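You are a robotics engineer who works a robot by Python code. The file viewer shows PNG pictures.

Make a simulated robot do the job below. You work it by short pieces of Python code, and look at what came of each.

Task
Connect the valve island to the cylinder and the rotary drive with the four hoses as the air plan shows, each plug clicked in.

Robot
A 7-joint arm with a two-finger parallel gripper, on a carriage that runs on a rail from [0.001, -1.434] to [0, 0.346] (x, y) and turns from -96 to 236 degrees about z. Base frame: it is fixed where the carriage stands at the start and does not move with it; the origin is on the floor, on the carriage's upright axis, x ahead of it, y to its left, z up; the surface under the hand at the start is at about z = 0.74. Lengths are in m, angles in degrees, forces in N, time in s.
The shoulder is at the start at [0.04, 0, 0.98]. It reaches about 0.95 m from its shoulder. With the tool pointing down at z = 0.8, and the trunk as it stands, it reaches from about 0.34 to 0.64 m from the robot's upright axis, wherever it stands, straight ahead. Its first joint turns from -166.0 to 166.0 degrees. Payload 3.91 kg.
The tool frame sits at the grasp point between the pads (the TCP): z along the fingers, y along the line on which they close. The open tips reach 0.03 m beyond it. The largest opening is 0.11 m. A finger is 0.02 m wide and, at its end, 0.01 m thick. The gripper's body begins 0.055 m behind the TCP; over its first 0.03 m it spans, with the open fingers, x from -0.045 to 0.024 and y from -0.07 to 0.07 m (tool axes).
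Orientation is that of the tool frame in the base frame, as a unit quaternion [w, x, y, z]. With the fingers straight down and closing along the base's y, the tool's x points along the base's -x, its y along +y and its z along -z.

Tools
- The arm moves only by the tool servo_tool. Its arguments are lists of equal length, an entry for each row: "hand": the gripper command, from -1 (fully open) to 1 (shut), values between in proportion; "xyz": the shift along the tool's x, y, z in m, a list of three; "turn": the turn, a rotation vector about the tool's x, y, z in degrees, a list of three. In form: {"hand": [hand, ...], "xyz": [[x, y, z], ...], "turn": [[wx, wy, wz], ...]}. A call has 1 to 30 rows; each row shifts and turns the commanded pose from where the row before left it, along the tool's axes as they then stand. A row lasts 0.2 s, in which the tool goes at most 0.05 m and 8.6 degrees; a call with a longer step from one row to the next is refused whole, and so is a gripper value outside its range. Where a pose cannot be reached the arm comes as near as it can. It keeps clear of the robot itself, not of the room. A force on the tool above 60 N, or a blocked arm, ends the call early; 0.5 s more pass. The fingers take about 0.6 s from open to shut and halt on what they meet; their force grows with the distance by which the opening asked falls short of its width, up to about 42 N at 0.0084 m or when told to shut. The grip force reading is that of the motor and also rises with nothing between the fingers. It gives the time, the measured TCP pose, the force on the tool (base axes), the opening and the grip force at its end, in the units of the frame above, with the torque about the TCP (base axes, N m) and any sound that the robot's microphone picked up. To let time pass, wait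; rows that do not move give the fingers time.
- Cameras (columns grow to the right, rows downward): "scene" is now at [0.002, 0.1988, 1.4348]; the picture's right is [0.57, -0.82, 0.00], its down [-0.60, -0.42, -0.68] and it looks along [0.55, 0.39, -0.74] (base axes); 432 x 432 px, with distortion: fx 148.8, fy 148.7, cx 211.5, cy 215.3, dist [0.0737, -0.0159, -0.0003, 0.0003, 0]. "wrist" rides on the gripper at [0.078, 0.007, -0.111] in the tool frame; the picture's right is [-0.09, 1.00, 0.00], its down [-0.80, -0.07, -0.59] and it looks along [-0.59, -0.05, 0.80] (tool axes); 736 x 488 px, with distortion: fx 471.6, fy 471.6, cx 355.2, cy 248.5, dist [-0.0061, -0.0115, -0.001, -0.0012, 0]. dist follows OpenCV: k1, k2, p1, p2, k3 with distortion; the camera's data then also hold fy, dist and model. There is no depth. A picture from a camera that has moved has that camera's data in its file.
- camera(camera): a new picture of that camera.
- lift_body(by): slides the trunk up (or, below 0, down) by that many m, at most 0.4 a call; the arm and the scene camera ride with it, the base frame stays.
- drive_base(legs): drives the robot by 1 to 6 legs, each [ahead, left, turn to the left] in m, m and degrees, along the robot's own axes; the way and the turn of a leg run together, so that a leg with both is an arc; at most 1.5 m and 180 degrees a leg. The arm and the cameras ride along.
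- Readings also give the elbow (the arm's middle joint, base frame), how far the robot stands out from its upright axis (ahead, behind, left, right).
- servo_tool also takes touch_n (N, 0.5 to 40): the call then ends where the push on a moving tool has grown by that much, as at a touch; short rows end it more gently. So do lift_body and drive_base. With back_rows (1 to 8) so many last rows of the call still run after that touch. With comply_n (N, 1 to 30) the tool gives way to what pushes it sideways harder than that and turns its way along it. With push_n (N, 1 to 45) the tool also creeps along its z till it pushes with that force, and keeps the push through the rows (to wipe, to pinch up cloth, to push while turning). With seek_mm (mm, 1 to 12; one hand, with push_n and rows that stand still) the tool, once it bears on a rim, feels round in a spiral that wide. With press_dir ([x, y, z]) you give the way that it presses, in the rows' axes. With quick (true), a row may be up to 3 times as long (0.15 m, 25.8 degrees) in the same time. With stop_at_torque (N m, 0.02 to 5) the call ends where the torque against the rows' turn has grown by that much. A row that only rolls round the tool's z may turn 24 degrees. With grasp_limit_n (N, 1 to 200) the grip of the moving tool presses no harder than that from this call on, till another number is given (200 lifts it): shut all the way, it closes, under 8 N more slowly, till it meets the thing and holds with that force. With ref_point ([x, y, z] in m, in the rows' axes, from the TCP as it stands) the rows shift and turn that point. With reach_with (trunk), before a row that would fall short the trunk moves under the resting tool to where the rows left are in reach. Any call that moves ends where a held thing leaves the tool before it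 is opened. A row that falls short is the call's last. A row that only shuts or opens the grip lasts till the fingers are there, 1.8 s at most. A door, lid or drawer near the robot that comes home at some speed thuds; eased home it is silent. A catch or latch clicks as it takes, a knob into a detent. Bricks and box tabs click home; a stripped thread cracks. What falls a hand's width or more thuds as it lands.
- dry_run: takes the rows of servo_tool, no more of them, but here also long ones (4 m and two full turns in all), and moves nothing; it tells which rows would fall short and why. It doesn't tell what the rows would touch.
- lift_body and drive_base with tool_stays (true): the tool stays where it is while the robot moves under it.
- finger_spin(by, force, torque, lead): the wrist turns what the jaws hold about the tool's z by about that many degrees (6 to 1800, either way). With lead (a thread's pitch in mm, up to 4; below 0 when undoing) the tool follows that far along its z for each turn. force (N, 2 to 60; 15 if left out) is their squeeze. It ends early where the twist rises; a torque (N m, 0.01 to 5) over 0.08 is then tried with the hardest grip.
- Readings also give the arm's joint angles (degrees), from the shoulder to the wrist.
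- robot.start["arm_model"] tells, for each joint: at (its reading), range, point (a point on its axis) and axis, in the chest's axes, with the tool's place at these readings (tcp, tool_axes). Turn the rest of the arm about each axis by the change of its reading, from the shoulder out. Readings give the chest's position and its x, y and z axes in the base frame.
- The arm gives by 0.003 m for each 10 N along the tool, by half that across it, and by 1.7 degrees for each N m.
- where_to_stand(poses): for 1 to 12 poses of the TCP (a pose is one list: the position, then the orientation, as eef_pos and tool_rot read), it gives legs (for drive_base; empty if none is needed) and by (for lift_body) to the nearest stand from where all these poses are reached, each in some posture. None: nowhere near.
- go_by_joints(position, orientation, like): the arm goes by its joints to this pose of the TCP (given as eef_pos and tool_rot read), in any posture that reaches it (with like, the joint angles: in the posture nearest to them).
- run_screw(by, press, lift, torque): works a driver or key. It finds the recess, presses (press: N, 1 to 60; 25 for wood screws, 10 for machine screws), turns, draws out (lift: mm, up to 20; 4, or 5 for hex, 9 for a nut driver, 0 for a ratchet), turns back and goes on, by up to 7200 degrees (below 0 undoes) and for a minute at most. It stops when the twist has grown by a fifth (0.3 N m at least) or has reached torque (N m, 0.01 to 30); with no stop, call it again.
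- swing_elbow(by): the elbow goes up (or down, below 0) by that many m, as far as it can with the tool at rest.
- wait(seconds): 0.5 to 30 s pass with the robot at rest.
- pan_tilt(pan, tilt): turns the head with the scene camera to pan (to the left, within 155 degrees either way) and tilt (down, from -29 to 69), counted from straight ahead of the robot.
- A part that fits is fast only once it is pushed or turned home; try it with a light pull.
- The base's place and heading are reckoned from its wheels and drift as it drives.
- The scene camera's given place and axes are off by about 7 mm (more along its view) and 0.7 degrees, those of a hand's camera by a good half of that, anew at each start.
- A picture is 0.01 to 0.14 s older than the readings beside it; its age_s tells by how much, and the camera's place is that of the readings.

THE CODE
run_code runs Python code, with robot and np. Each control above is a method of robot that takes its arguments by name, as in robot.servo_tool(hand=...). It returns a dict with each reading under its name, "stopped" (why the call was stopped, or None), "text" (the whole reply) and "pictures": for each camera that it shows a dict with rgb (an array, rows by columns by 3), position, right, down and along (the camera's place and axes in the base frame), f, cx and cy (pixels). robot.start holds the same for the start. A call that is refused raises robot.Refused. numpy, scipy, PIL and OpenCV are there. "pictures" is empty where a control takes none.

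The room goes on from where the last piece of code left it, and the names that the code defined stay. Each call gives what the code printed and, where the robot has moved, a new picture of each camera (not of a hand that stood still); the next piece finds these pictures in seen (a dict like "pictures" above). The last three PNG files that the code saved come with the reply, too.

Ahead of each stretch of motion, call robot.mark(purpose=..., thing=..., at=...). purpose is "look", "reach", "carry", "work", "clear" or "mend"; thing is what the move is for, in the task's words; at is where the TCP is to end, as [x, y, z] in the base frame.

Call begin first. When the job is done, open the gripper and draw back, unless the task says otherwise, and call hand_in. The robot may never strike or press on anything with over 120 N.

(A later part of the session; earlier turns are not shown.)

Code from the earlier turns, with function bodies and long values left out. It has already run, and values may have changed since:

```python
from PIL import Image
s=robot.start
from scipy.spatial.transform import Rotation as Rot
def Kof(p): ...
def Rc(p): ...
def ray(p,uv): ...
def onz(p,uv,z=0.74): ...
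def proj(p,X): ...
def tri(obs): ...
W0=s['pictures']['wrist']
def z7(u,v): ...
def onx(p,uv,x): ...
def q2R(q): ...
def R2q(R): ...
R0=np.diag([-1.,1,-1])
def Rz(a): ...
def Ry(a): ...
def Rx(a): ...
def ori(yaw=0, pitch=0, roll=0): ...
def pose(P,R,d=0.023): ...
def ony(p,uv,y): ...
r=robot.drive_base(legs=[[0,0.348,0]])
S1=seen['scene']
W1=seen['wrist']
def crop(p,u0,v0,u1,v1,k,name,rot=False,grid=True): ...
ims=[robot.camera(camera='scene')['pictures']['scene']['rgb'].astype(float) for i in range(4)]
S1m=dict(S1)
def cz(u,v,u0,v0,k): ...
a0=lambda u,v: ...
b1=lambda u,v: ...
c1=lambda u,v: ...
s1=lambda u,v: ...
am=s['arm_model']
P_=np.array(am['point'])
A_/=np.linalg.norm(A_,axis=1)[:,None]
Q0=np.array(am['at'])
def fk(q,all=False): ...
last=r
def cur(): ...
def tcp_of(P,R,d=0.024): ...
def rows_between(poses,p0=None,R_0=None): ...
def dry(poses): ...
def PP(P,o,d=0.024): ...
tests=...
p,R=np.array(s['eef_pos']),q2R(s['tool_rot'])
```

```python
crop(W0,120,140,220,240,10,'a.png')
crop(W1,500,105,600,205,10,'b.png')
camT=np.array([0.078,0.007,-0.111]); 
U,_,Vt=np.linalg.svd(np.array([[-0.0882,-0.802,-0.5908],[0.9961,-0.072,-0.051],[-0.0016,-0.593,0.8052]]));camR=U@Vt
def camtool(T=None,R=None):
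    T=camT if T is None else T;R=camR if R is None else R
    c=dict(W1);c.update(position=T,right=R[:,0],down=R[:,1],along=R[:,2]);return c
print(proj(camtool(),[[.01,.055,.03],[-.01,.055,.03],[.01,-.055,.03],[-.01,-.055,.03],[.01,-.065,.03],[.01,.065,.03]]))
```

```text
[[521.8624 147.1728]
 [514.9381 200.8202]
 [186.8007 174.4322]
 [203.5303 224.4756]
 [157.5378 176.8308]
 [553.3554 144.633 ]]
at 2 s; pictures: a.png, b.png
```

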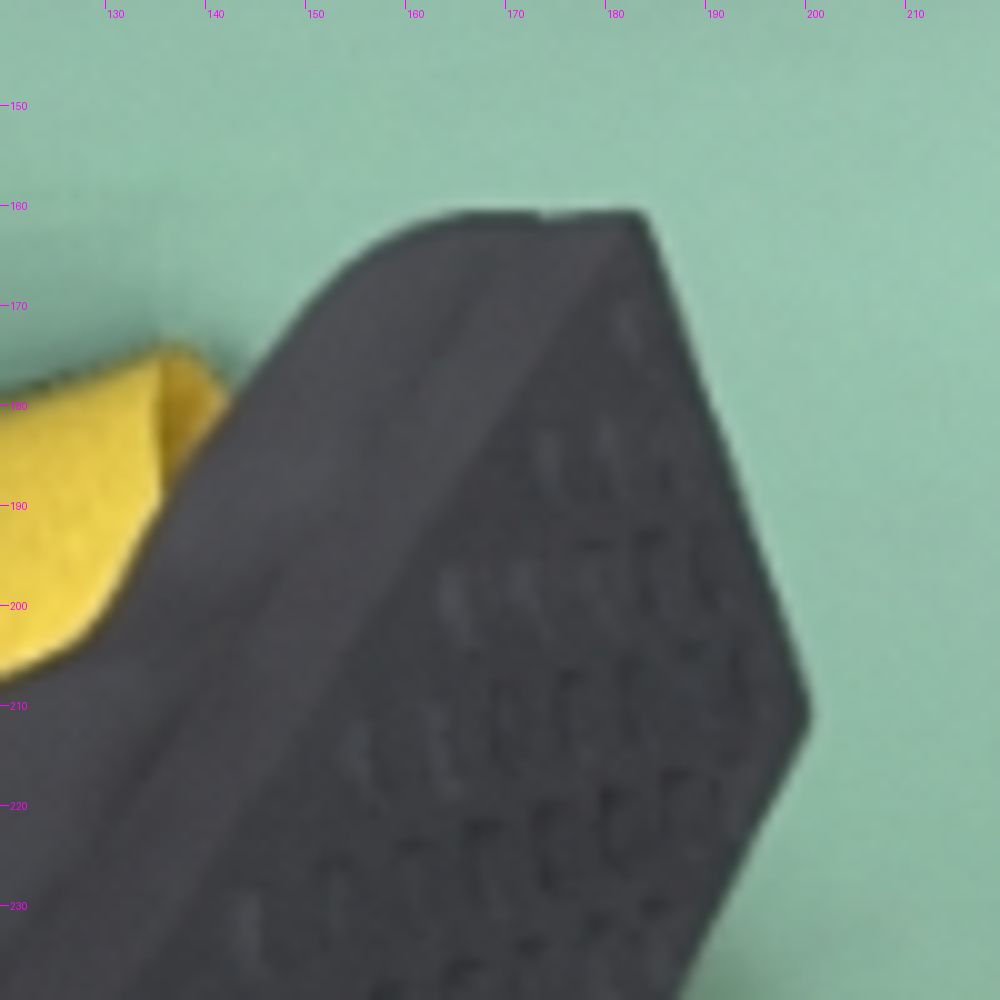

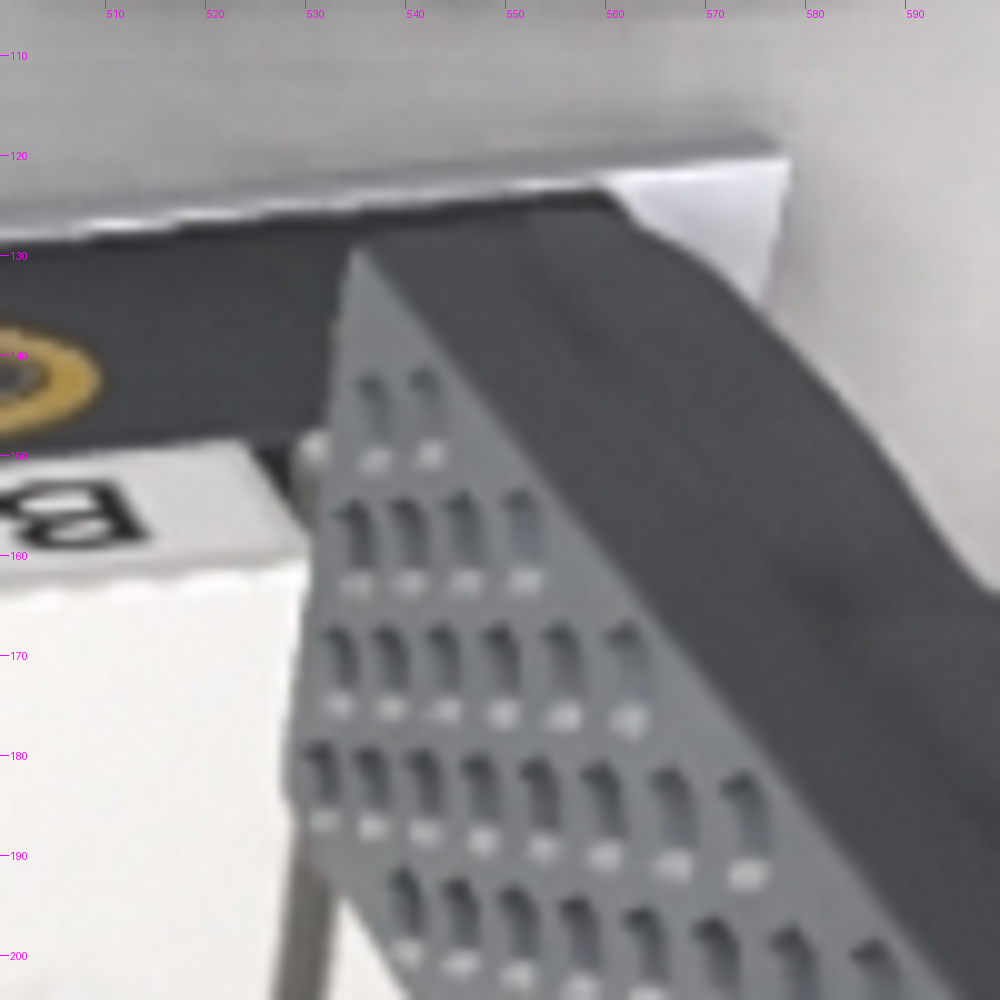

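```python
LOG=[]
CH_P=np.array([0.0004,0.3412,0.9794]);CH_R=Rz(-0.28)
def hand_of(g): return float(np.clip(1-g/0.055,-1,1))
HAND=-1.0
CMD=[np.array([0.4787,0.6300,1.0699]),Rz(-0.28)@R0]
def est(rr=None,pic=None):
    rr=rr or last
    e=np.array(rr['eef_pos']);Re=q2R(rr['tool_rot'])
    pf,Rf=fk(rr['joint angles']);pf=CH_R@pf+CH_P;Rf=CH_R@Rf
    out={'eef':(e,Re),'fk':(pf,Rf)}
    pic=pic or rr.get('pictures',{}).get('wrist')
    if pic is not None:
        U,_,Vt=np.linalg.svd(Rc(pic));Rw=U@Vt@camR.T;out['cam']=(pic['position']-Rw@camT,Rw)
    return out
def report(rr=None):
    rr=rr or last
    print('t',rr['time_s'],'stopped',rr['stopped'],'F',rr['wrist_force'],'T',rr['ft_torque'],'gap',rr['finger_gap'],'grip',rr['grip_force'],'q',rr['joint angles'],'chest',rr['chest position'])
    print('  cmd',CMD[0])
    for k,(p,R) in est(rr).items(): print('  ',k,'-cmd mm',np.round((p-CMD[0])*1000,1),'deg',np.round(np.degrees(Rot.from_matrix(R@CMD[1].T).as_rotvec()),2))
    for ln in rr['text'].split('\n'):
        if not any(ln.startswith(k) for k in ['time_s','eef_pos','tool_rot','wrist_force','ft_torque','finger_gap','grip_force','joint angles','elbow','trunk travel','robot x','stands out','chest','head pan']): print('  |',ln)
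def path(way,v=0.04,w=7.5,blend=0.03,ease=3.0,start=None):
    """way: list of (p,R). Rounded corners, eased speed. Returns poses and the fraction (in waypoint index) of each."""
    W=[tuple(start or CMD)]+list(way);ds=[];P=[];Q=[];F=[]
    for i in range(len(W)-1):
        (p0,Ra),(p1,Rb)=W[i],W[i+1];rv=Rot.from_matrix(Rb@Ra.T).as_rotvec()
        L=max(np.linalg.norm(p1-p0)/v,np.degrees(np.linalg.norm(rv))/w,1e-3);n=max(2,int(L*40))
        for t in np.arange(n)/n:
            P.append(p0+(p1-p0)*t);Q.append((Rot.from_rotvec(rv*t)*Rot.from_matrix(Ra)).as_quat());F.append(i+t)
    P.append(W[-1][0]);Q.append(Rot.from_matrix(W[-1][1]).as_quat());F.append(len(W)-1)
    P=np.array(P);Q=np.array(Q);F=np.array(F)
    for i in range(1,len(Q)):
        if Q[i]@Q[i-1]<0:Q[i]*=-1
    n=len(P);h=int(blend/v*40);P2=P.copy();Q2=Q.copy()
    for i in range(n):
        k=min(h,i,n-1-i);P2[i]=P[i-k:i+k+1].mean(0);Q2[i]=Q[i-k:i+k+1].mean(0)
    RR=Rot.from_quat(Q2)
    st=np.maximum(np.linalg.norm(np.diff(P2,axis=0),axis=1)/v,np.degrees((RR[1:]*RR[:-1].inv()).magnitude())/w)+1e-9
    S=np.r_[0,np.cumsum(st)];L=S[-1]
    N=int(np.ceil(L+ease)) if L>ease else max(2,int(np.ceil(2*np.sqrt(L*ease))))
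    tt=(np.arange(N)+.5);vel=np.minimum(1,np.minimum(tt,N-tt)/ease);sv=np.cumsum(vel)/vel.sum()*L
    out=[];fr=[]
    for x in sv:
        j=np.interp(x,S,np.arange(n));i=min(int(j),n-2);t=j-i
        out.append((P2[i]*(1-t)+P2[i+1]*t,Rot.from_quat(Q2[i]*(1-t)+Q2[i+1]*t).as_matrix()));fr.append(F[i]*(1-t)+F[i+1]*t)
    return out,np.array(fr)
def resync():
    global CMD
    e=est();ks=[k for k in('cam','fk','eef') if k in e]
    CMD=[np.mean([e[k][0] for k in ks],0),Rot.from_matrix([e[k][1] for k in ks]).mean().as_matrix()]
def send(poses,hands=None,**kw):
    global last,CMD,HAND
    if hands is None: hands=[HAND]*len(poses)
    for i in range(0,len(poses),30):
        ps=poses[i:i+30];hs=[float(h) for h in hands[i:i+30]]
        xyz,turn=rows_between(ps,*CMD)
        last=robot.servo_tool(hand=hs,xyz=xyz,turn=turn,**kw)
        CMD=[np.array(ps[-1][0]),ps[-1][1]];HAND=hs[-1];LOG.append((list(CMD),last))
        if last['stopped']:
            print('STOPPED',last['stopped']);resync();break
    return last
def check(poses):
    if len(poses)>30: poses=[poses[int(round(i))] for i in np.linspace(0,len(poses)-1,30)]
    xyz,turn=rows_between(poses,*CMD)
    t=robot.dry_run(hand=[HAND]*len(xyz),xyz=xyz,turn=turn)['text'];return t
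def go(way,hand=None,hspan=None,v=0.04,w=7.5,blend=0.03,ease=3.0,**kw):
    poses,fr=path(way,v,w,blend,ease)
    t=check(poses)
    if 'every row' not in t: raise Exception(t)
    hands=None
    if hand is not None:
        a,b=hspan or (0,len(way)*0.8);hands=HAND+(hand-HAND)*np.clip((fr-a)/(b-a),0,1)
    send(poses,hands,**kw);report();return last
def L(p): return [round(float(x),4) for x in p]
Rg=ori(99,15,0);Pg=np.array([0.553,0.566,0.748])
pre=tcp_of(Pg,Rg)+np.array([0,0,0.075])
robot.mark(purpose='reach',thing='blue hose plug',at=L(tcp_of(Pg,Rg)))
go([(pre,Rg)],hand=hand_of(0.038))
W2=last['pictures']['wrist']
```

```text
t 6.3 stopped None F [-0.5, -0.6, 0.0] T [-0.01, 0.01, 0.02] gap 0.038 grip 0.0 q [5.9, 41.1, 33.3, 96.5, -9.1, 44.8, -73.3] chest [0.0006, 0.3424, 0.9794]
  cmd [0.554  0.5599 0.8462]
   eef -cmd mm [-2.2 -0.4  0. ] deg [ 0.1  -0.14  0.23]
   fk -cmd mm [-1.5 -1.9 -0.6] deg [ 0.05 -0.12  0.22]
  | joints allow a turn about the tool's z of: [290.0, -140.0]
Traceback (most recent call last):
  File "code9", line 80, in <module>
    W2=last['pictures']['wrist']
       ~~~~~~~~~~~~~~~~^^^^^^^^^
KeyError: 'wrist'
at 6 s; pictures: scene, wrist
```

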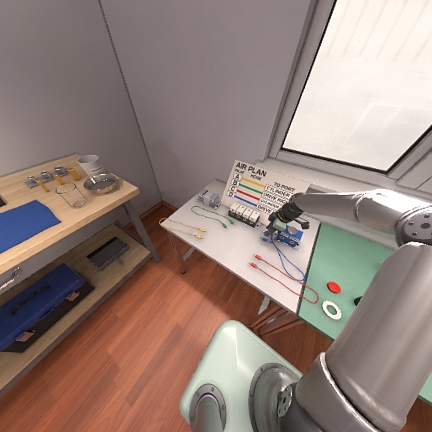

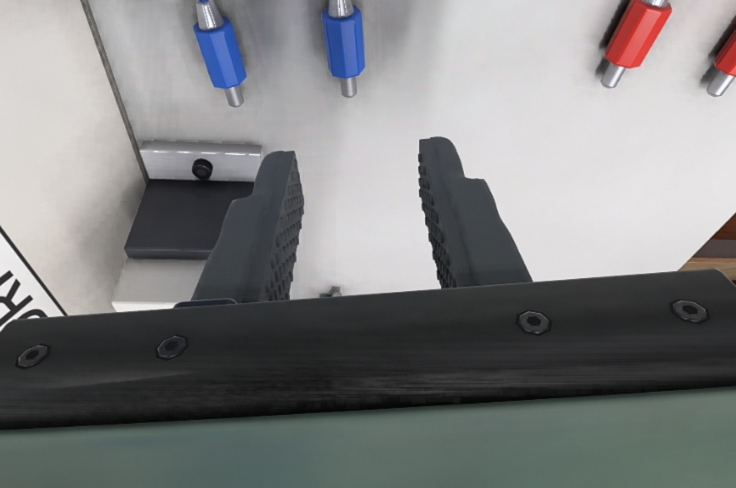

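```python
def snap(n=3,cam='wrist'):
    global last
    rs=[robot.camera(camera=cam) for i in range(n)]
    p=dict(rs[-1]['pictures'][cam]);p['rgb']=np.mean([x['pictures'][cam]['rgb'].astype(float) for x in rs],0).round().astype(np.uint8)
    p['cmd']=[CMD[0].copy(),CMD[1].copy()];p['r']=last
    return p
W2=snap();S2=snap(4,'scene')
for k,(p,R) in est(last,W2).items(): print('  ',k,'-cmd mm',np.round((p-CMD[0])*1000,1),'deg',np.round(np.degrees(Rot.from_matrix(R@CMD[1].T).as_rotvec()),2))
print(W2['position'],seen['wrist']['position'],robot.camera(camera='wrist').keys())
crop(S2,220,150,320,230,12,'a.png')
crop(W2,130,0,470,230,4,'b.png')
crop(W2,560,0,736,130,6,'c.png')
```

```text
eef -cmd mm [-2.2 -0.4  0. ] deg [ 0.1  -0.14  0.23]
   fk -cmd mm [-1.5 -1.9 -0.6] deg [ 0.05 -0.12  0.22]
   cam -cmd mm [-1.3 -0.7  1. ] deg [ 0.21 -0.27  0.1 ]
[0.5618 0.455  0.9339] [0.5618 0.455  0.9339] dict_keys(['stopped', 'text', 'taken', 'pictures'])
at 6 s; pictures: a.png, b.png, c.png
```

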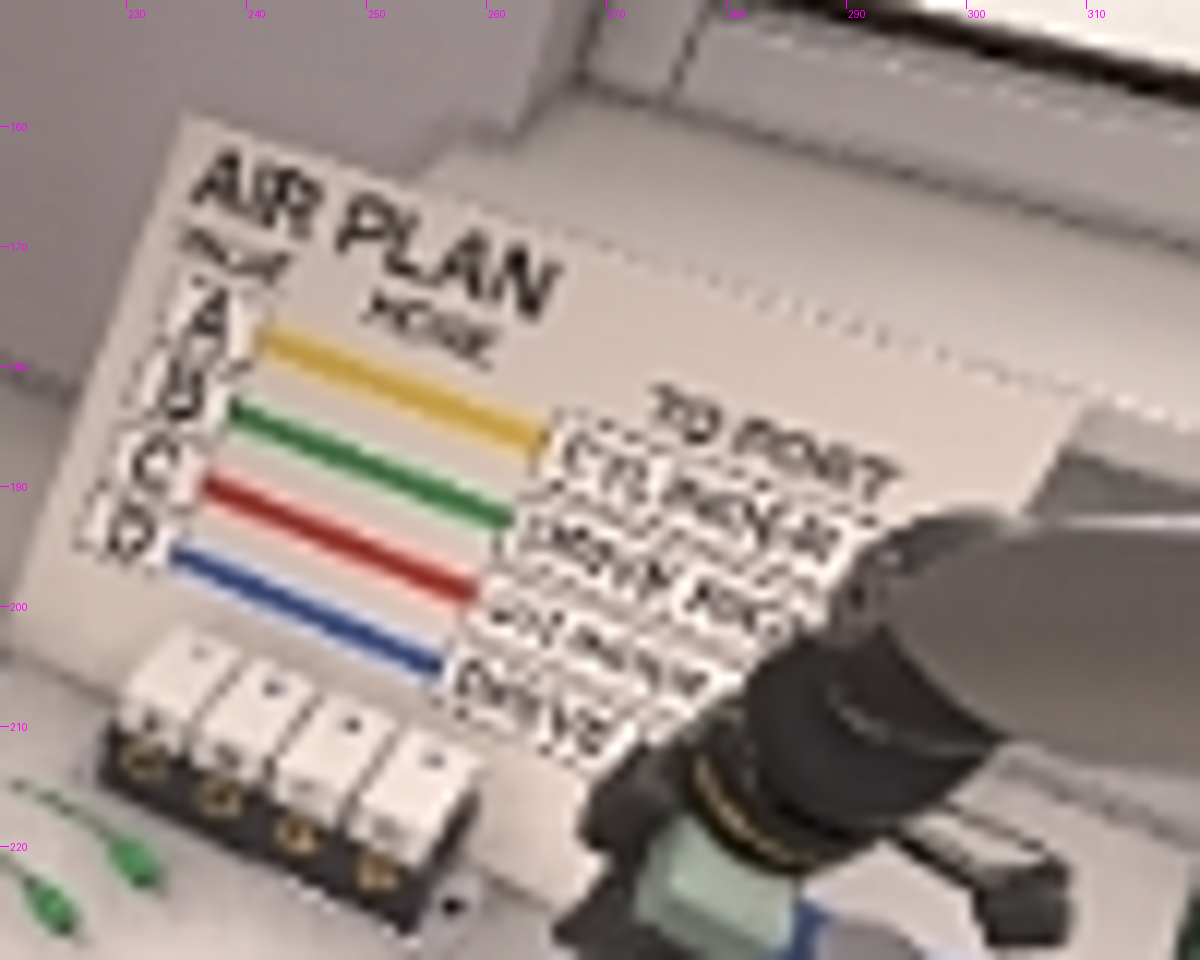

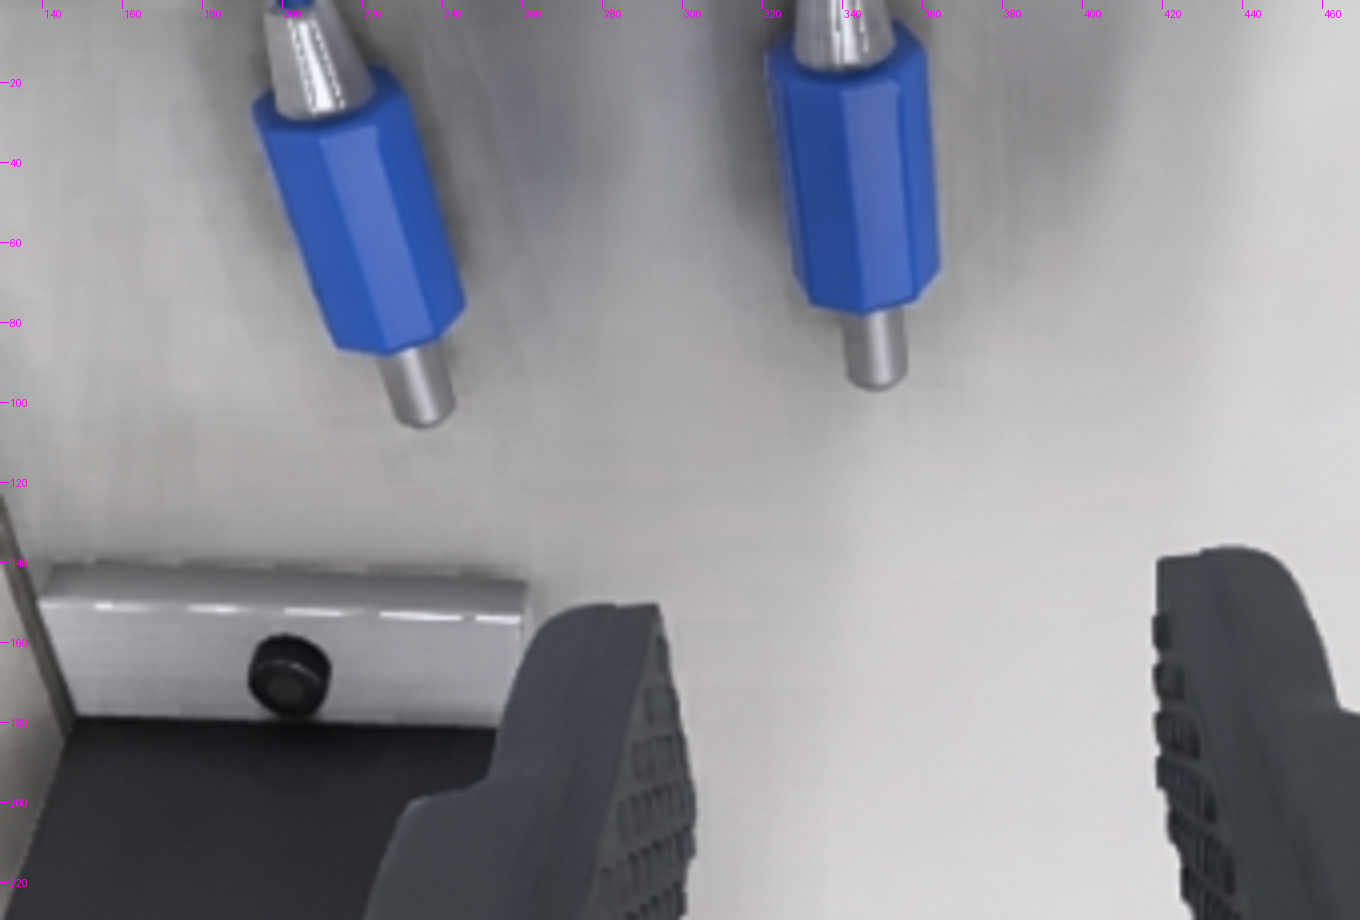

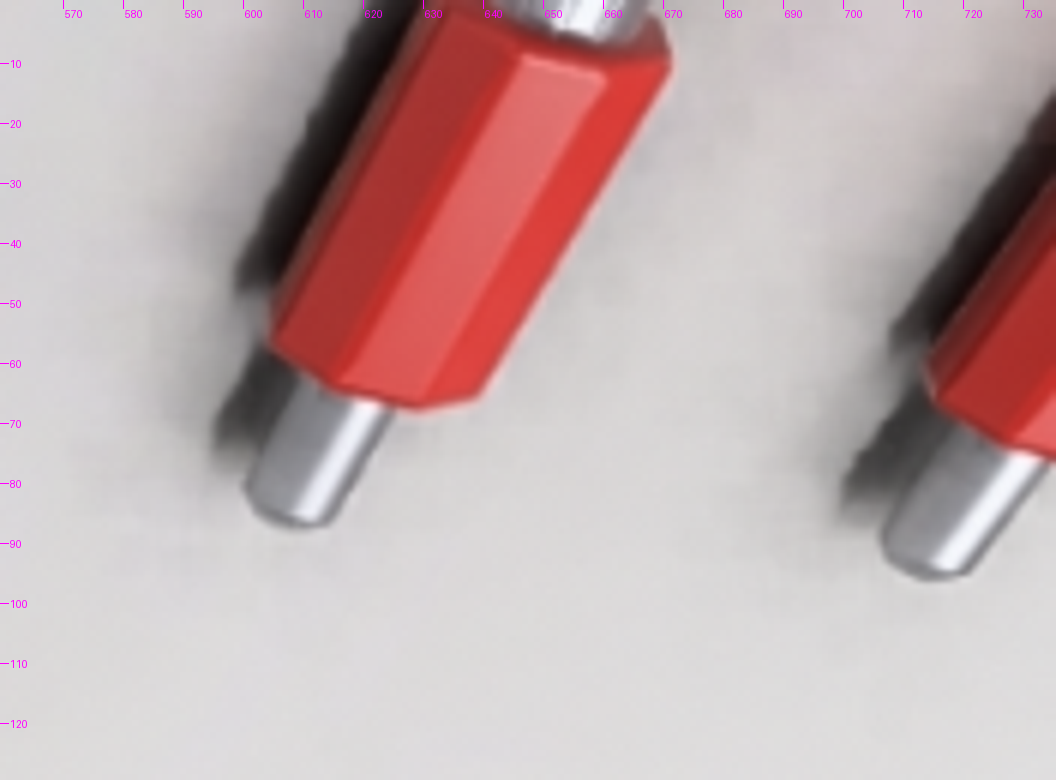

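```python
from scipy.optimize import least_squares
W1['cmd']=[np.array([0.4787,0.6300,1.0699]),Rz(-0.28)@R0];W1['r']=r
def fused(p):
    e=est(p['r'],p)
    return np.mean([e[k][0] for k in e],0),Rot.from_matrix([e[k][1] for k in e]).mean().as_matrix()
b2=lambda u,v: cz(u,v,130,0,4)
VIEWS={'W1':W1,'W2':W2,'W0':W0}
W0['r']=s
POSE={'W1':fused(W1),'W2':fused(W2),'W0':(np.array([0.4764,0.2899,1.070]),R0)}
OBS={'screw':{'W0':a0(1261,564),'W1':b1(761,679),'W2':b2(290,676)},
'pc_f':{'W0':a0(1243,436),'W1':b1(719,566),'W2':b2(522,620)},
'pc_b':{'W0':a0(1180,672),'W1':b1(738,778),'W2':b2(40,598)},
'b1tip':{'W0':a0(1128,488),'W1':b1(601,609),'W2':b2(424,410)},
'b1tail':{'W0':a0(935,531),'W1':b1(425,654),'W2':b2(288,-2)},
'b2tip':{'W0':a0(1164,272),'W1':b1(540,412),'W2':b2(877,372)},
'b2tail':{'W0':a0(952,324),'W1':b1(352,460)},
'L':{'W0':a0(761,546),'W1':b1(162,677)},
'dpc':{'W0':a0(880,478),'W1':b1(358,600)}}
FING=[(0.1102,-1,1,(183.8,160.3)),(0.1102,-1,-1,(200.8,211)),(0.1102,1,1,(535,128.5)),(0.1102,1,-1,(527.5,184.5)),(0.038,-1,1,(293.9,150.6)),(0.038,1,1,(418.9,139.4))]
def mkcam(pose,T,R):
    p,Rt=pose;Rw=Rt@R;c={k:W1[k] for k in('f','fy','cx','cy','dist')};c.update(position=p+Rt@T,right=Rw[:,0],down=Rw[:,1],along=Rw[:,2]);return c
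def bundle(verbose=True,fs=0.002,loose=('W0',)):
    global CT,CR,PTS,VP,FP
    vs=list(POSE);ns=list(OBS)
    X0=[tri([(mkcam(POSE[v],camT,camR),uv) for v,uv in OBS[n].items()])[0] for n in ns]
    def unpack(x):
        T=camT+x[:3];R=Rot.from_rotvec(x[3:6]).as_matrix()@camR;f=x[6:10];k=10;vp={}
        for v in vs:
            vp[v]=(POSE[v][0]+x[k:k+3],Rot.from_rotvec(x[k+3:k+6]).as_matrix()@POSE[v][1]);k+=6
        return T,R,f,vp,dict(zip(ns,x[k:].reshape(-1,3)))
    def res(x):
        T,R,f,vp,pt=unpack(x);o=[x[:3]/0.005,x[3:6]/np.radians(.45),f/np.array([fs,.001,fs,.001])]
        for i,v in enumerate(vs):
            d=x[10+6*i:16+6*i]
            o+=[d[:3]/([.005,.005,.0006] if v in loose else .0006),d[3:]/np.radians([.1,.1,.6] if v in loose else .1)]
        cams={v:mkcam(vp[v],T,R) for v in vs}
        for n in ns:
            for v,uv in OBS[n].items(): o.append((proj(cams[v],pt[n])[0]-uv)/0.7)
        c=mkcam((np.zeros(3),np.eye(3)),T,R)
        for g,sy,sx,uv in FING: o.append((proj(c,[f[0]+sx*(.01+f[3]),sy*(g/2+f[1]+.0007),.03+f[2]])[0]-uv)/0.8)
        return np.concatenate(o)
    x0=np.r_[np.zeros(10+6*len(vs)),np.ravel(X0)]
    sol=least_squares(res,x0,x_scale=1e-3,loss='soft_l1',f_scale=2)
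    CT,CR,FP,VP,PTS=unpack(sol.x);sd=np.sqrt(np.diag(np.linalg.inv(sol.jac.T@sol.jac)))
    if verbose:
        print('cost',sol.cost,'dT mm',sol.x[:3]*1e3,'+-',sd[:3]*1e3,'dR',np.degrees(sol.x[3:6]),'finger',FP*1e3,sd[6:10]*1e3)
        for i,v in enumerate(vs): print(v,sol.x[10+6*i:13+6*i]*1e3,np.degrees(sol.x[13+6*i:16+6*i]))
        for j,n in enumerate(ns): print(n,PTS[n],np.round(sd[10+6*len(vs)+3*j:][:3]*1e3,1),[tuple(np.round(proj(mkcam(VP[v],CT,CR),PTS[n])[0]-uv,1).tolist()) for v,uv in OBS[n].items()])
bundle(fs=0.01);bundle()
```

```text
cost 19.474139318450845 dT mm [-7.6976 -1.7224  2.3674] +- [2.8187 0.7892 4.2582] dR [-0.0343  0.159   0.3462] finger [-1.0314  0.1949  1.4482 -0.2687] [2.2234 0.2763 4.2696 0.1396]
W1 [-0.0792 -0.1569 -0.007 ] [-0.0321  0.0134  0.0033]
W2 [ 0.0405  0.1667 -0.0768] [-0.0119  0.0017 -0.0233]
W0 [ 2.7829 -0.6674  0.0839] [ 0.0374 -0.0135  0.2279]
screw [0.6242 0.6288 0.7501] [1.2 1.7 4.9] [(0.3, -0.2), (-0.1, -0.0), (-0.1, -0.1)]
pc_f [0.5948 0.6211 0.7459] [0.9 1.6 5. ] [(4.7, 1.6), (-0.1, -0.2), (0.2, -1.1)]
pc_b [0.6536 0.6204 0.7469] [1.5 1.8 5. ] [(0.3, -0.7), (-0.1, -0.1), (-0.4, -0.0)]
b1tip [0.6031 0.5912 0.7468] [1.  1.6 5.1] [(-0.4, -0.1), (0.1, 0.1), (0.1, 0.2)]
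b1tail [0.6098 0.5459 0.7483] [1.2 1.6 5.4] [(-0.9, 0.3), (-0.1, -0.1), (0.1, 0.3)]
b2tip [0.5523 0.5836 0.7469] [0.7 1.4 5. ] [(-0.7, 0.3), (-0.0, -0.5), (0.0, 0.4)]
b2tail [0.5594 0.5382 0.7481] [1.  1.5 5.4] [(-0.0, -0.1), (0.0, 0.1)]
L [0.5953 0.4902 0.7791] [1.2 1.5 5.4] [(-0.0, -0.1), (0.0, 0.1)]
dpc [0.5956 0.5316 0.7455] [1.2 1.6 5.4] [(-0.0, -0.4), (0.0, 0.4)]
cost 19.590054433552183 dT mm [-7.0843 -1.6753  1.3887] +- [1.9711 0.7772 1.9695] dR [-0.0192  0.1002  0.3546] finger [-0.5143  0.1667  0.3043 -0.2707] [1.5061 0.2699 1.8406 0.1393]
W1 [-0.0711 -0.1839  0.0047] [-0.0359  0.011   0.0008]
W2 [ 0.033   0.203  -0.0943] [-0.0119  0.0033 -0.0214]
W0 [ 2.7297 -1.2909  0.0896] [ 0.0376 -0.0141  0.2145]
screw [0.6245 0.6286 0.7505] [1.  1.7 3.2] [(0.3, -0.2), (-0.1, 0.0), (-0.1, -0.1)]
pc_f [0.595  0.6209 0.7463] [0.8 1.6 3.2] [(4.8, 1.6), (-0.1, -0.2), (0.2, -1.1)]
pc_b [0.654  0.6202 0.7473] [1.3 1.7 3.3] [(0.3, -0.7), (-0.1, -0.1), (-0.4, -0.0)]
b1tip [0.6033 0.5909 0.7472] [0.9 1.5 3.3] [(-0.4, -0.1), (0.1, 0.1), (0.1, 0.2)]
b1tail [0.6101 0.5456 0.7486] [1.  1.4 3.7] [(-1.0, 0.3), (-0.1, -0.1), (0.1, 0.3)]
b2tip [0.5524 0.5833 0.7472] [0.7 1.3 3.2] [(-0.7, 0.3), (-0.1, -0.5), (-0.0, 0.4)]
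b2tail [0.5595 0.5379 0.7485] [0.9 1.3 3.6] [(-0.0, -0.1), (0.0, 0.1)]
L [0.5954 0.4897 0.7795] [1.1 1.3 3.7] [(-0.0, -0.1), (0.0, 0.1)]
dpc [0.5958 0.5313 0.7459] [1.1 1.4 3.7] [(-0.0, -0.4), (0.0, 0.4)]
at 6 s; pictures: none, as the robot has not moved
```

```python
def cam(p): return mkcam(fused(p),CT,CR)
c=mkcam(VP['W2'],CT,CR)
for n,uv in [('rear top',b2(845,82)),('front top',b2(865,315)),('b1 rear',b2(322,125)),('b1 front',b2(387,355))]: print(n,onz(c,uv,0.756))
print('width',onz(c,b2(767,60),0.748),onz(c,b2(925,50),0.748))
print('nose',onz(c,b2(845,340),0.7475),onz(c,b2(907,335),0.7475))
ax=PTS['b2tip']-PTS['b2tail'];ax[2]=0;ax/=np.linalg.norm(ax)
Pg=PTS['b2tip']-ax*0.029;Pg[2]=0.748
def goto_actual(p,R):
    # command so that the measured pose lands on p,R, given the present offset
    return p-OFF,R
OFF=VP['W2'][0]-CMD[0];print('OFF',OFF,Pg)
Rg=ori(98.7,15,0)
go([(tcp_of(Pg,Rg)-OFF+np.array([0,0,0.012]),Rg)],v=0.025)
W3=snap()
for k,(p,R) in est(last,W3).items(): print('  ',k,'-cmd mm',np.round((p-CMD[0])*1000,1),'deg',np.round(np.degrees(Rot.from_matrix(R@CMD[1].T).as_rotvec()),2))
crop(W3,130,40,470,300,4,'b.png')
```

```text
rear top [0.5577 0.5468 0.756 ]
front top [0.5545 0.5709 0.756 ]
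b1 rear [0.6071 0.5538 0.756 ]
b1 front [0.6044 0.5783 0.756 ]
width [0.5651 0.5489 0.748 ] [0.5499 0.5471 0.748 ]
nose [0.5562 0.5792 0.7475] [0.5494 0.5782 0.7475]
OFF [-0.0016 -0.0008  0.0001] [0.5569 0.5547 0.748 ]
t 7.8 stopped None F [0.0, -0.5, -0.4] T [-0.01, 0.02, 0.01] gap 0.038 grip 0.1 q [5.2, 47.4, 30.7, 96.8, -11.4, 38.6, -73.9] chest [-0.0, 0.3428, 0.9799]
  cmd [0.5594 0.5493 0.7831]
   eef -cmd mm [-1.7  0.2  1. ] deg [ 0.16  0.02 -0.03]
   fk -cmd mm [-1.2 -0.8 -1. ] deg [ 0.13 -0.04  0.04]
  | joints allow a turn about the tool's z of: [300.0, -130.0]
   eef -cmd mm [-1.7  0.2  1. ] deg [ 0.16  0.02 -0.03]
   fk -cmd mm [-1.2 -0.8 -1. ] deg [ 0.13 -0.04  0.04]
   cam -cmd mm [-1.   0.  -0.3] deg [ 0.28 -0.15 -0.04]
at 8 s; pictures: scene, wrist, b.png
```

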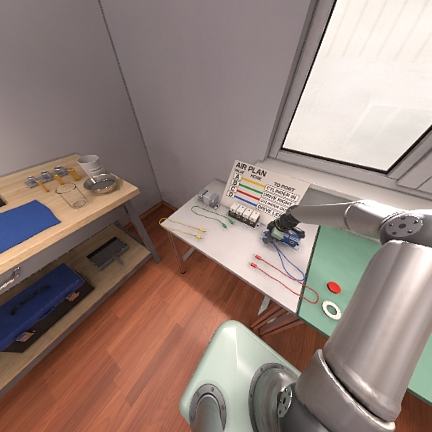

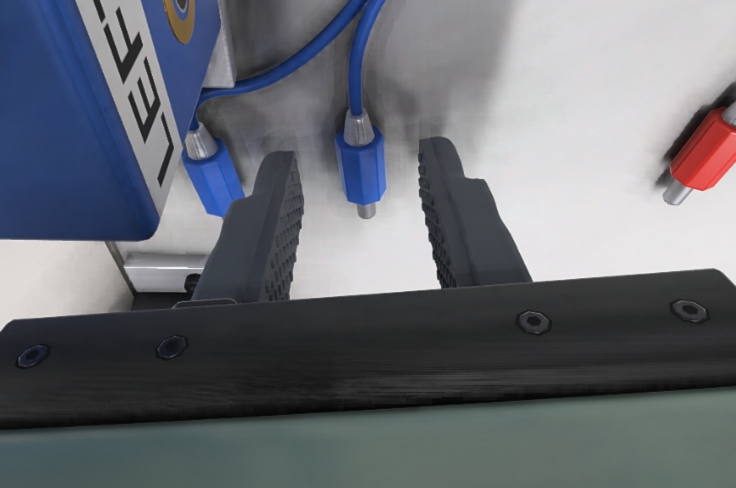

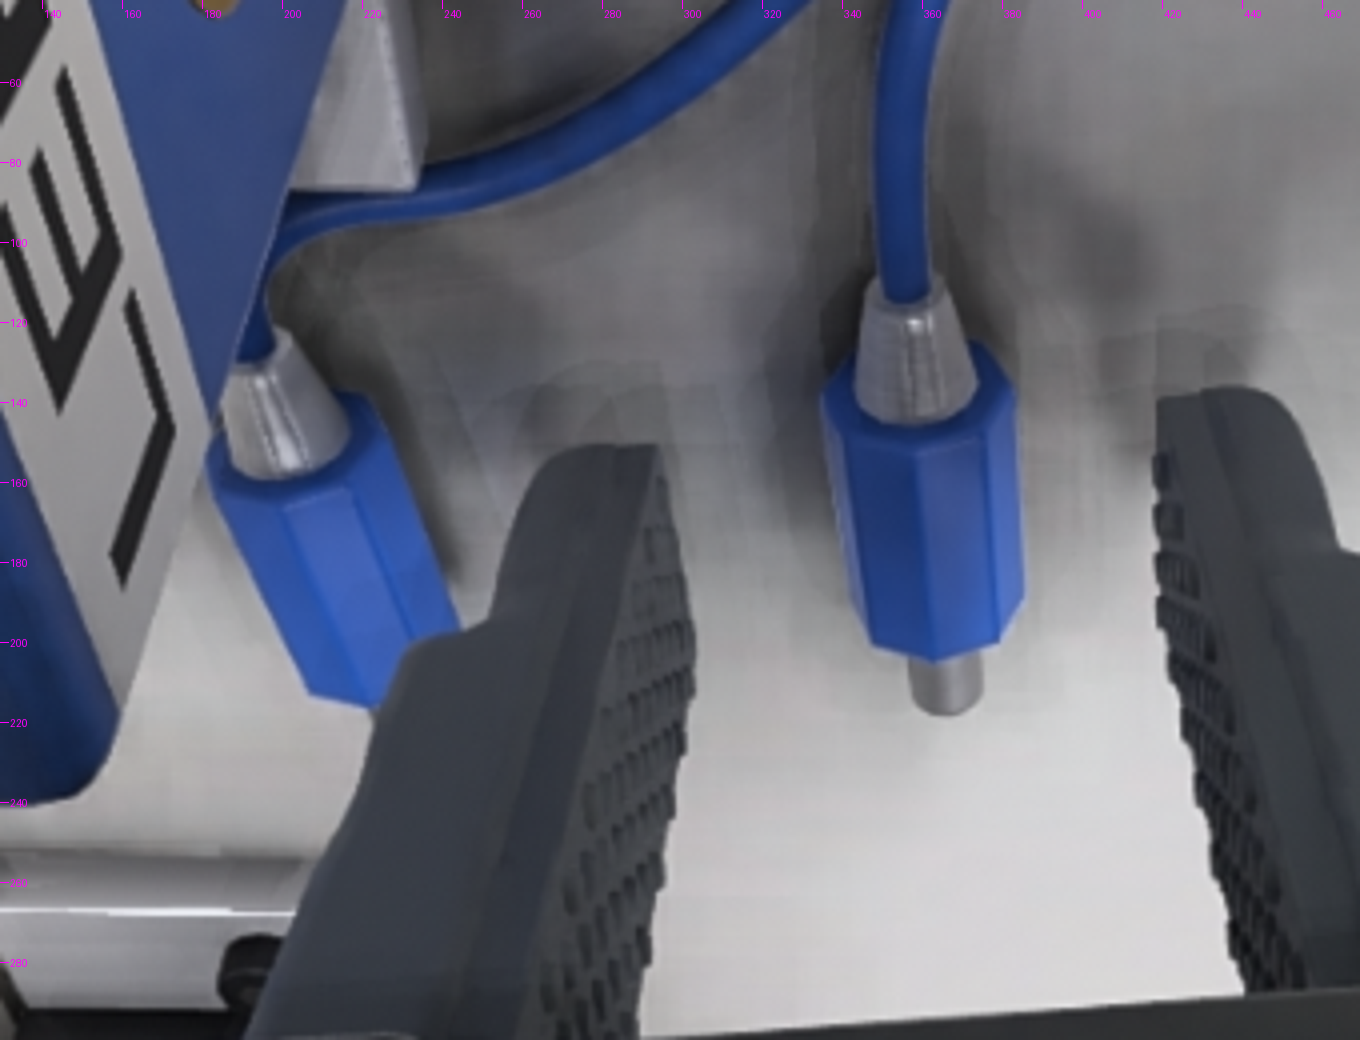

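```python
b3=lambda u,v: cz(u,v,130,40,4)
POSE['W3']=fused(W3)
OBS['b2rt']={'W2':b2(843,83),'W3':b3(917,455)}
OBS['b2ft']={'W2':b2(864,314),'W3':b3(932,659)}
OBS['b1rt']={'W2':b2(320,126),'W3':b3(283,507)}
OBS['b2tip']['W3']=b3(946,693)
OBS['b2tail']['W3']=b3(904,283)
OBS['dpc']['W3']=b3(415,187)
OBS['r1tip']={'W2':cz(291,500,560,0,6),'W3':(672,198.5)}
del OBS['pc_f']['W0']
bundle()
p,R=VP['W3']
for n in['b2tip','b2tail','b2rt','b2ft']: print(n,R.T@(PTS[n]-p)*1e3)
print('low corner z',(p+R@np.array([.01,0,.03]))[2])
```

```text
cost 7.14238197816412 dT mm [-6.3941 -1.3008  1.5331] +- [1.7515 0.6943 1.9563] dR [ 0.095  -0.014   0.4106] finger [-0.1068  0.1734  0.3126 -0.2612] [1.3486 0.2686 1.831  0.1385]
W1 [-0.1337 -0.2025  0.0179] [-0.0341  0.0194 -0.016 ]
W2 [-0.0812  0.2244  0.0651] [-0.0007  0.0156  0.0054]
W0 [ 2.9068 -0.9027  0.0239] [ 0.0155 -0.0179  0.3222]
W3 [ 0.1756 -0.0079 -0.1073] [-0.002  -0.0035 -0.0165]
screw [0.6243 0.6279 0.7511] [0.8 1.5 2.6] [(0.6, 0.2), (-0.1, -0.0), (0.0, -0.3)]
pc_f [0.5949 0.6203 0.7478] [0.7 1.4 2.6] [(0.1, 0.2), (0.1, -0.0)]
pc_b [0.6537 0.6195 0.7481] [1.  1.6 2.7] [(0.4, -0.4), (-0.1, -0.1), (-0.3, -0.1)]
b1tip [0.6032 0.5903 0.7478] [0.7 1.4 2.7] [(-0.2, 0.2), (0.1, 0.1), (0.2, 0.0)]
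b1tail [0.6098 0.545  0.7493] [0.8 1.4 3. ] [(-0.8, 0.4), (-0.0, -0.1), (0.2, 0.3)]
b2tip [0.5524 0.5828 0.7478] [0.5 1.2 2.5] [(-0.3, 0.6), (0.0, -0.4), (0.0, 0.2), (0.1, -0.1)]
b2tail [0.5593 0.537  0.7483] [0.5 1.3 2.7] [(-0.5, -0.3), (-0.1, -0.2), (-0.1, 0.2)]
L [0.5951 0.4892 0.7802] [1.  1.2 3. ] [(-0.0, -0.1), (0.0, 0.1)]
dpc [0.595  0.5307 0.7477] [0.7 1.4 2.9] [(0.9, -0.6), (-0.2, 0.3), (-0.1, -0.2)]
b2rt [0.5579 0.5462 0.7571] [0.5 1.5 2.7] [(-0.1, 0.0), (0.1, -0.0)]
b2ft [0.5547 0.5719 0.7539] [0.5 1.7 2.7] [(-0.4, 0.0), (0.3, -0.0)]
b1rt [0.6068 0.5527 0.7578] [0.8 1.6 2.8] [(0.1, 0.0), (-0.1, -0.0)]
r1tip [0.4369 0.5714 0.7474] [1.7 1.7 2.7] [(0.2, -0.1), (-0.2, 0.1)]
b2tip [-23.7904   0.7742  42.8903]
b2tail [20.7267  0.9246 30.2175]
b2rt [ 9.4844  0.908  24.1813]
b2ft [-14.6616   0.1892  34.0807]
low corner z 0.7513590586217662
at 8 s; pictures: none, as the robot has not moved
```

```python
p0,Rr=CMD[0].copy(),CMD[1]
dz=np.cumsum([.003,.003,.0015,.0012,.001,.001,.001,.001,.001,.001,.001])
poses=[(p0+np.array([-0.0006,0.0005,0])*min(1,(i+1)/2)-np.array([0,0,d]),Rr) for i,d in enumerate(dz)]
send(poses,touch_n=2.5);report()
W4=snap(1)
p,R=fused(W4);print('low corner',p+R@np.array([.01,0,.03]))
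```

```text
STOPPED stopped in row 10: the force on the tool changed by as much as was asked; the commanded pose now lies on the row's line, as far along as the tool got
t 10.2 stopped stopped in row 10: the force on the tool changed by as much as was asked; the commanded pose now lies on the row's line, as far along as the tool got F [0.2, 0.1, 1.0] T [0.0, -0.03, -0.01] gap 0.038 grip 0.1 q [4.8, 48.5, 30.2, 96.7, -11.8, 37.5, -73.8] chest [-0.0001, 0.3428, 0.9799]
  cmd [0.5582 0.5494 0.7717]
   eef -cmd mm [-0.5  0.4  0.3] deg [-0.02  0.03 -0.01]
   fk -cmd mm [ 0.5 -0.4 -0.3] deg [ 0.02 -0.03  0.01]
  | joints allow a turn about the tool's z of: [300.0, -130.0]
  | stopped in row 10: the force on the tool changed by as much as was asked; the commanded pose now lies on the row's line, as far along as the tool got
low corner [0.5588 0.5477 0.7401]
at 10 s; pictures: scene, wrist
```

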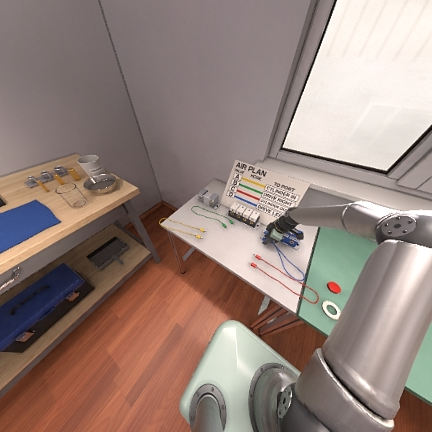

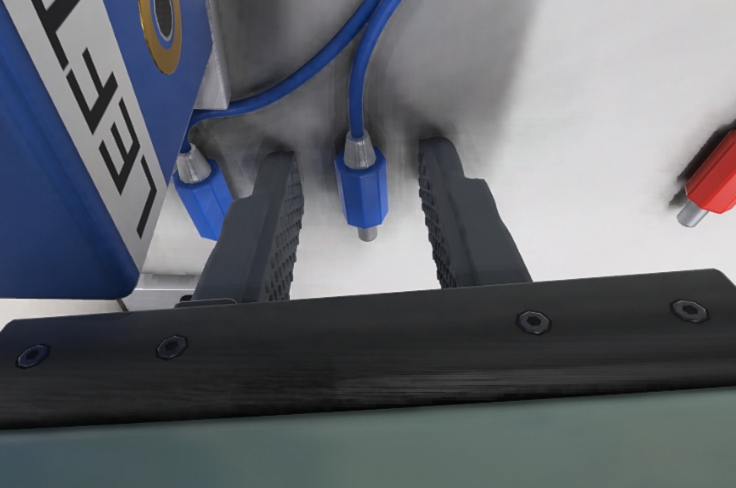

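```python
ZT=0.740
def grip(dz=0.0):
    p=CMD[0]+np.array([0,0,dz]);R=CMD[1]
    h0=HAND;h1=hand_of(0.020)
    send([(p,R)]*4,[h0+(h1-h0)*.5,h1,1,1]);report()
grip(0.001)
W5=snap();crop(W5,270,90,450,300,6,'b.png')
c=mkcam(VP['W1'],CT,CR)
for n,w in [('D',b1(902,606)),('C',b1(1086,589)),('B',b1(1273,571)),('IN',c1(1195,611)),('L',b1(162,677))]: print(n,onx(c,w,0.595))
```

```text
t 11.0 stopped None F [-0.6, -0.2, -1.1] T [0.02, 0.0, 0.02] gap 0.014 grip 42.1 q [4.8, 48.4, 30.2, 96.8, -11.8, 37.6, -73.8] chest [-0.0001, 0.3428, 0.9799]
  cmd [0.5582 0.5494 0.7727]
   eef -cmd mm [-0.4  0.3  0.2] deg [-0.02  0.03 -0.01]
   fk -cmd mm [-0.2 -0.6 -0.8] deg [-0.05  0.05  0.07]
  | mean force: [0.06, 0.11, -0.33]
  | joints allow a turn about the tool's z of: [300.0, -130.0]
D [0.595  0.6622 0.779 ]
C [0.595  0.7041 0.779 ]
B [0.595  0.7463 0.7786]
IN [0.595  0.9424 0.7774]
L [0.595  0.4892 0.7802]
at 11 s; pictures: scene, wrist, b.png
```

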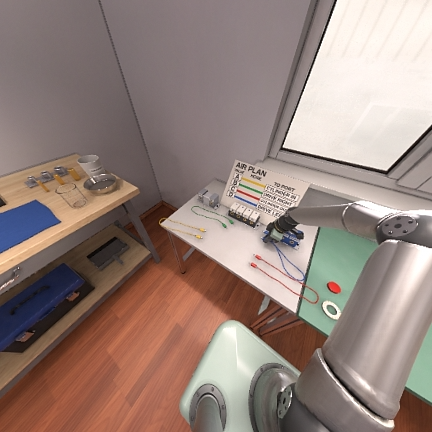

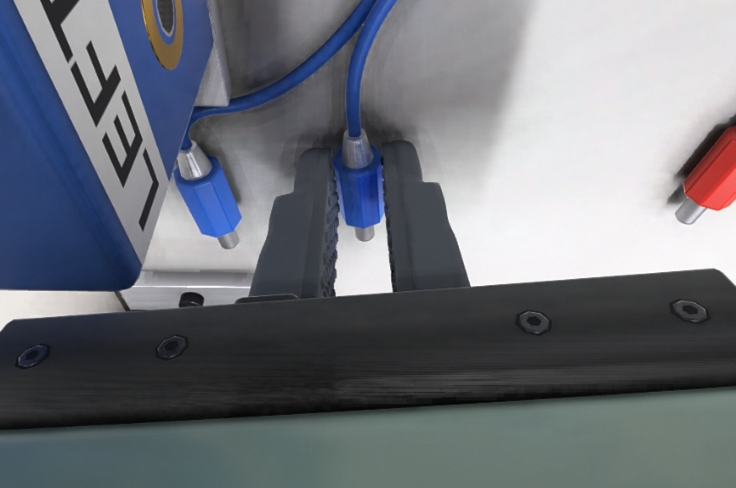

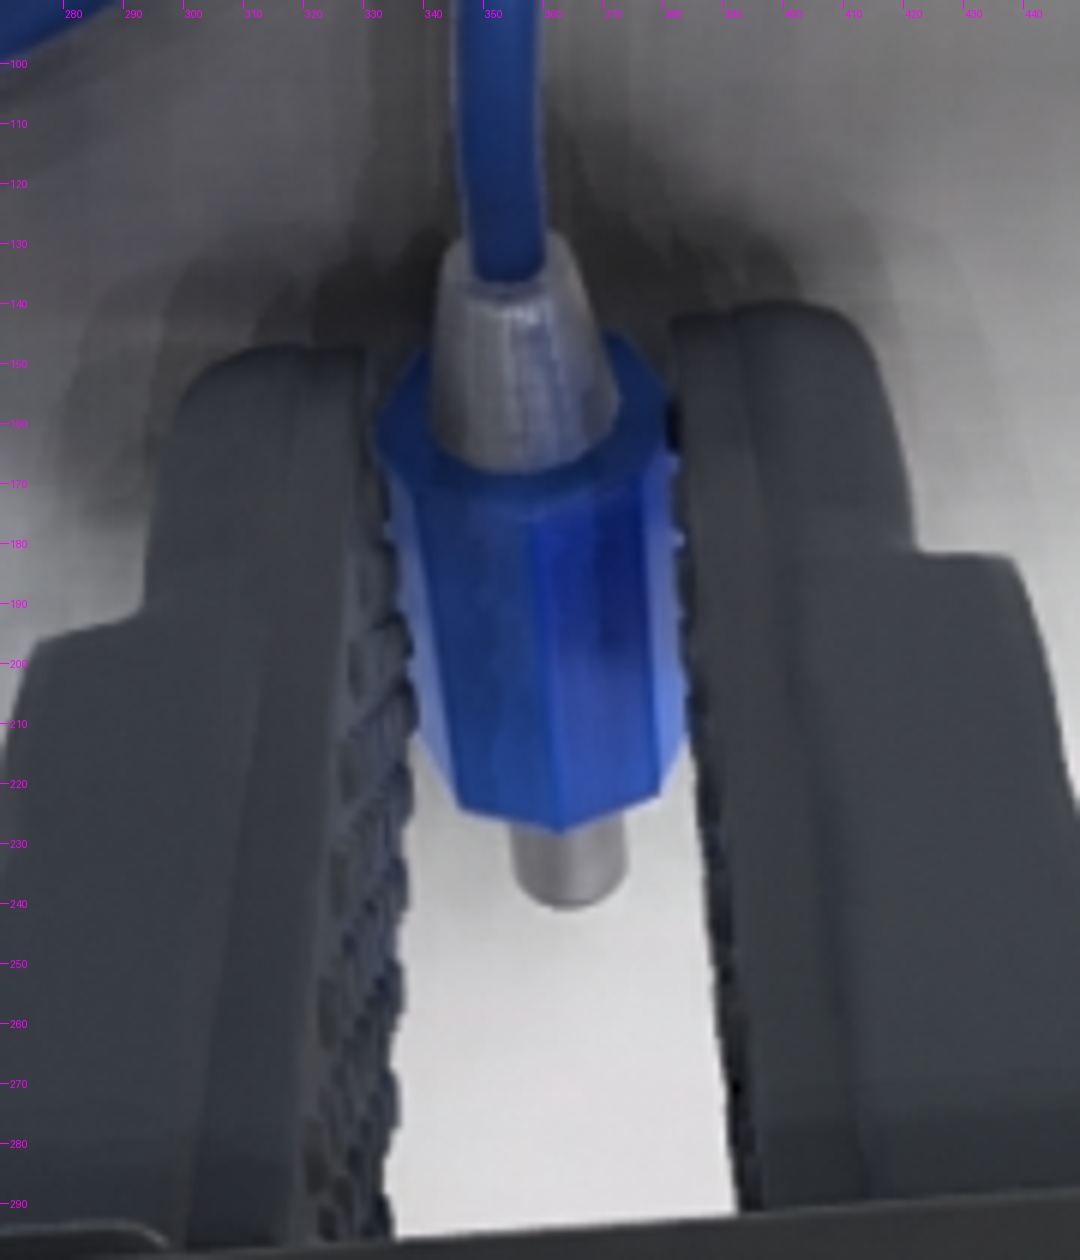

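```python
b5=lambda u,v: cz(u,v,270,90,6)
def in_tool(W,uv_tip,uv_tail,z=0.7478):
    c=cam(W);p,R=fused(W)
    t=R.T@(onz(c,uv_tip,z)-p);e=R.T@(onz(c,uv_tail,z)-p);return t,e
tipT,tailT=in_tool(W5,b5(569,878),b5(501,258));print(tipT*1e3,tailT*1e3,np.linalg.norm(tipT-tailT))
def at_tip(P,R): return (np.array(P,float)-R@tipT-OFF,R)
OFF=np.zeros(3)
PORT={'D':np.array([.595,.6622,.779]),'C':np.array([.595,.7042,.779]),'B':np.array([.595,.7462,.779]),'A':np.array([.595,.7882,.779]),'IN':np.array([.595,.9424,.779]),'OUT':np.array([.595,1.032,.779]),'L':np.array([.595,.4892,.780]),'R':np.array([.595,.441,.780])}
X=np.array([1.,0,0]);Z=np.array([0,0,1.])
Ri=ori(0,15,0)
end=at_tip(PORT['D']-0.02*X,Ri)
robot.mark(purpose='carry',thing='blue hose plug to valve D',at=L(end[0]))
go([(CMD[0]+np.array([-0.005,0.003,0.04]),CMD[1]),(end[0]+np.array([-0.012,-0.01,0.01]),ori(10,15,0)),end],v=0.03)
W6=snap();crop(W6,200,100,600,310,4,'b.png')
```

```text
[-27.6278  -0.3954  33.1571] [17.6529 -0.0784 20.9591] 0.046896052346021753
t 14.9 stopped None F [0.3, -0.2, 0.4] T [-0.02, 0.01, -0.03] gap 0.014 grip 42.2 q [-47.8, 42.2, -16.5, 96.5, 4.5, 30.3, 32.8] chest [-0.0, 0.3428, 0.9799]
  cmd [0.5397 0.6626 0.8039]
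   eef -cmd mm [-0.3  1.3 -0.6] deg [ 0.11 -0.06  0.01]
   fk -cmd mm [ 0.  -1.8 -0.9] deg [ 0.12  0.02 -0.1 ]
  | joints allow a turn about the tool's z of: [180.0, -250.0]
at 15 s; pictures: scene, wrist, b.png
```

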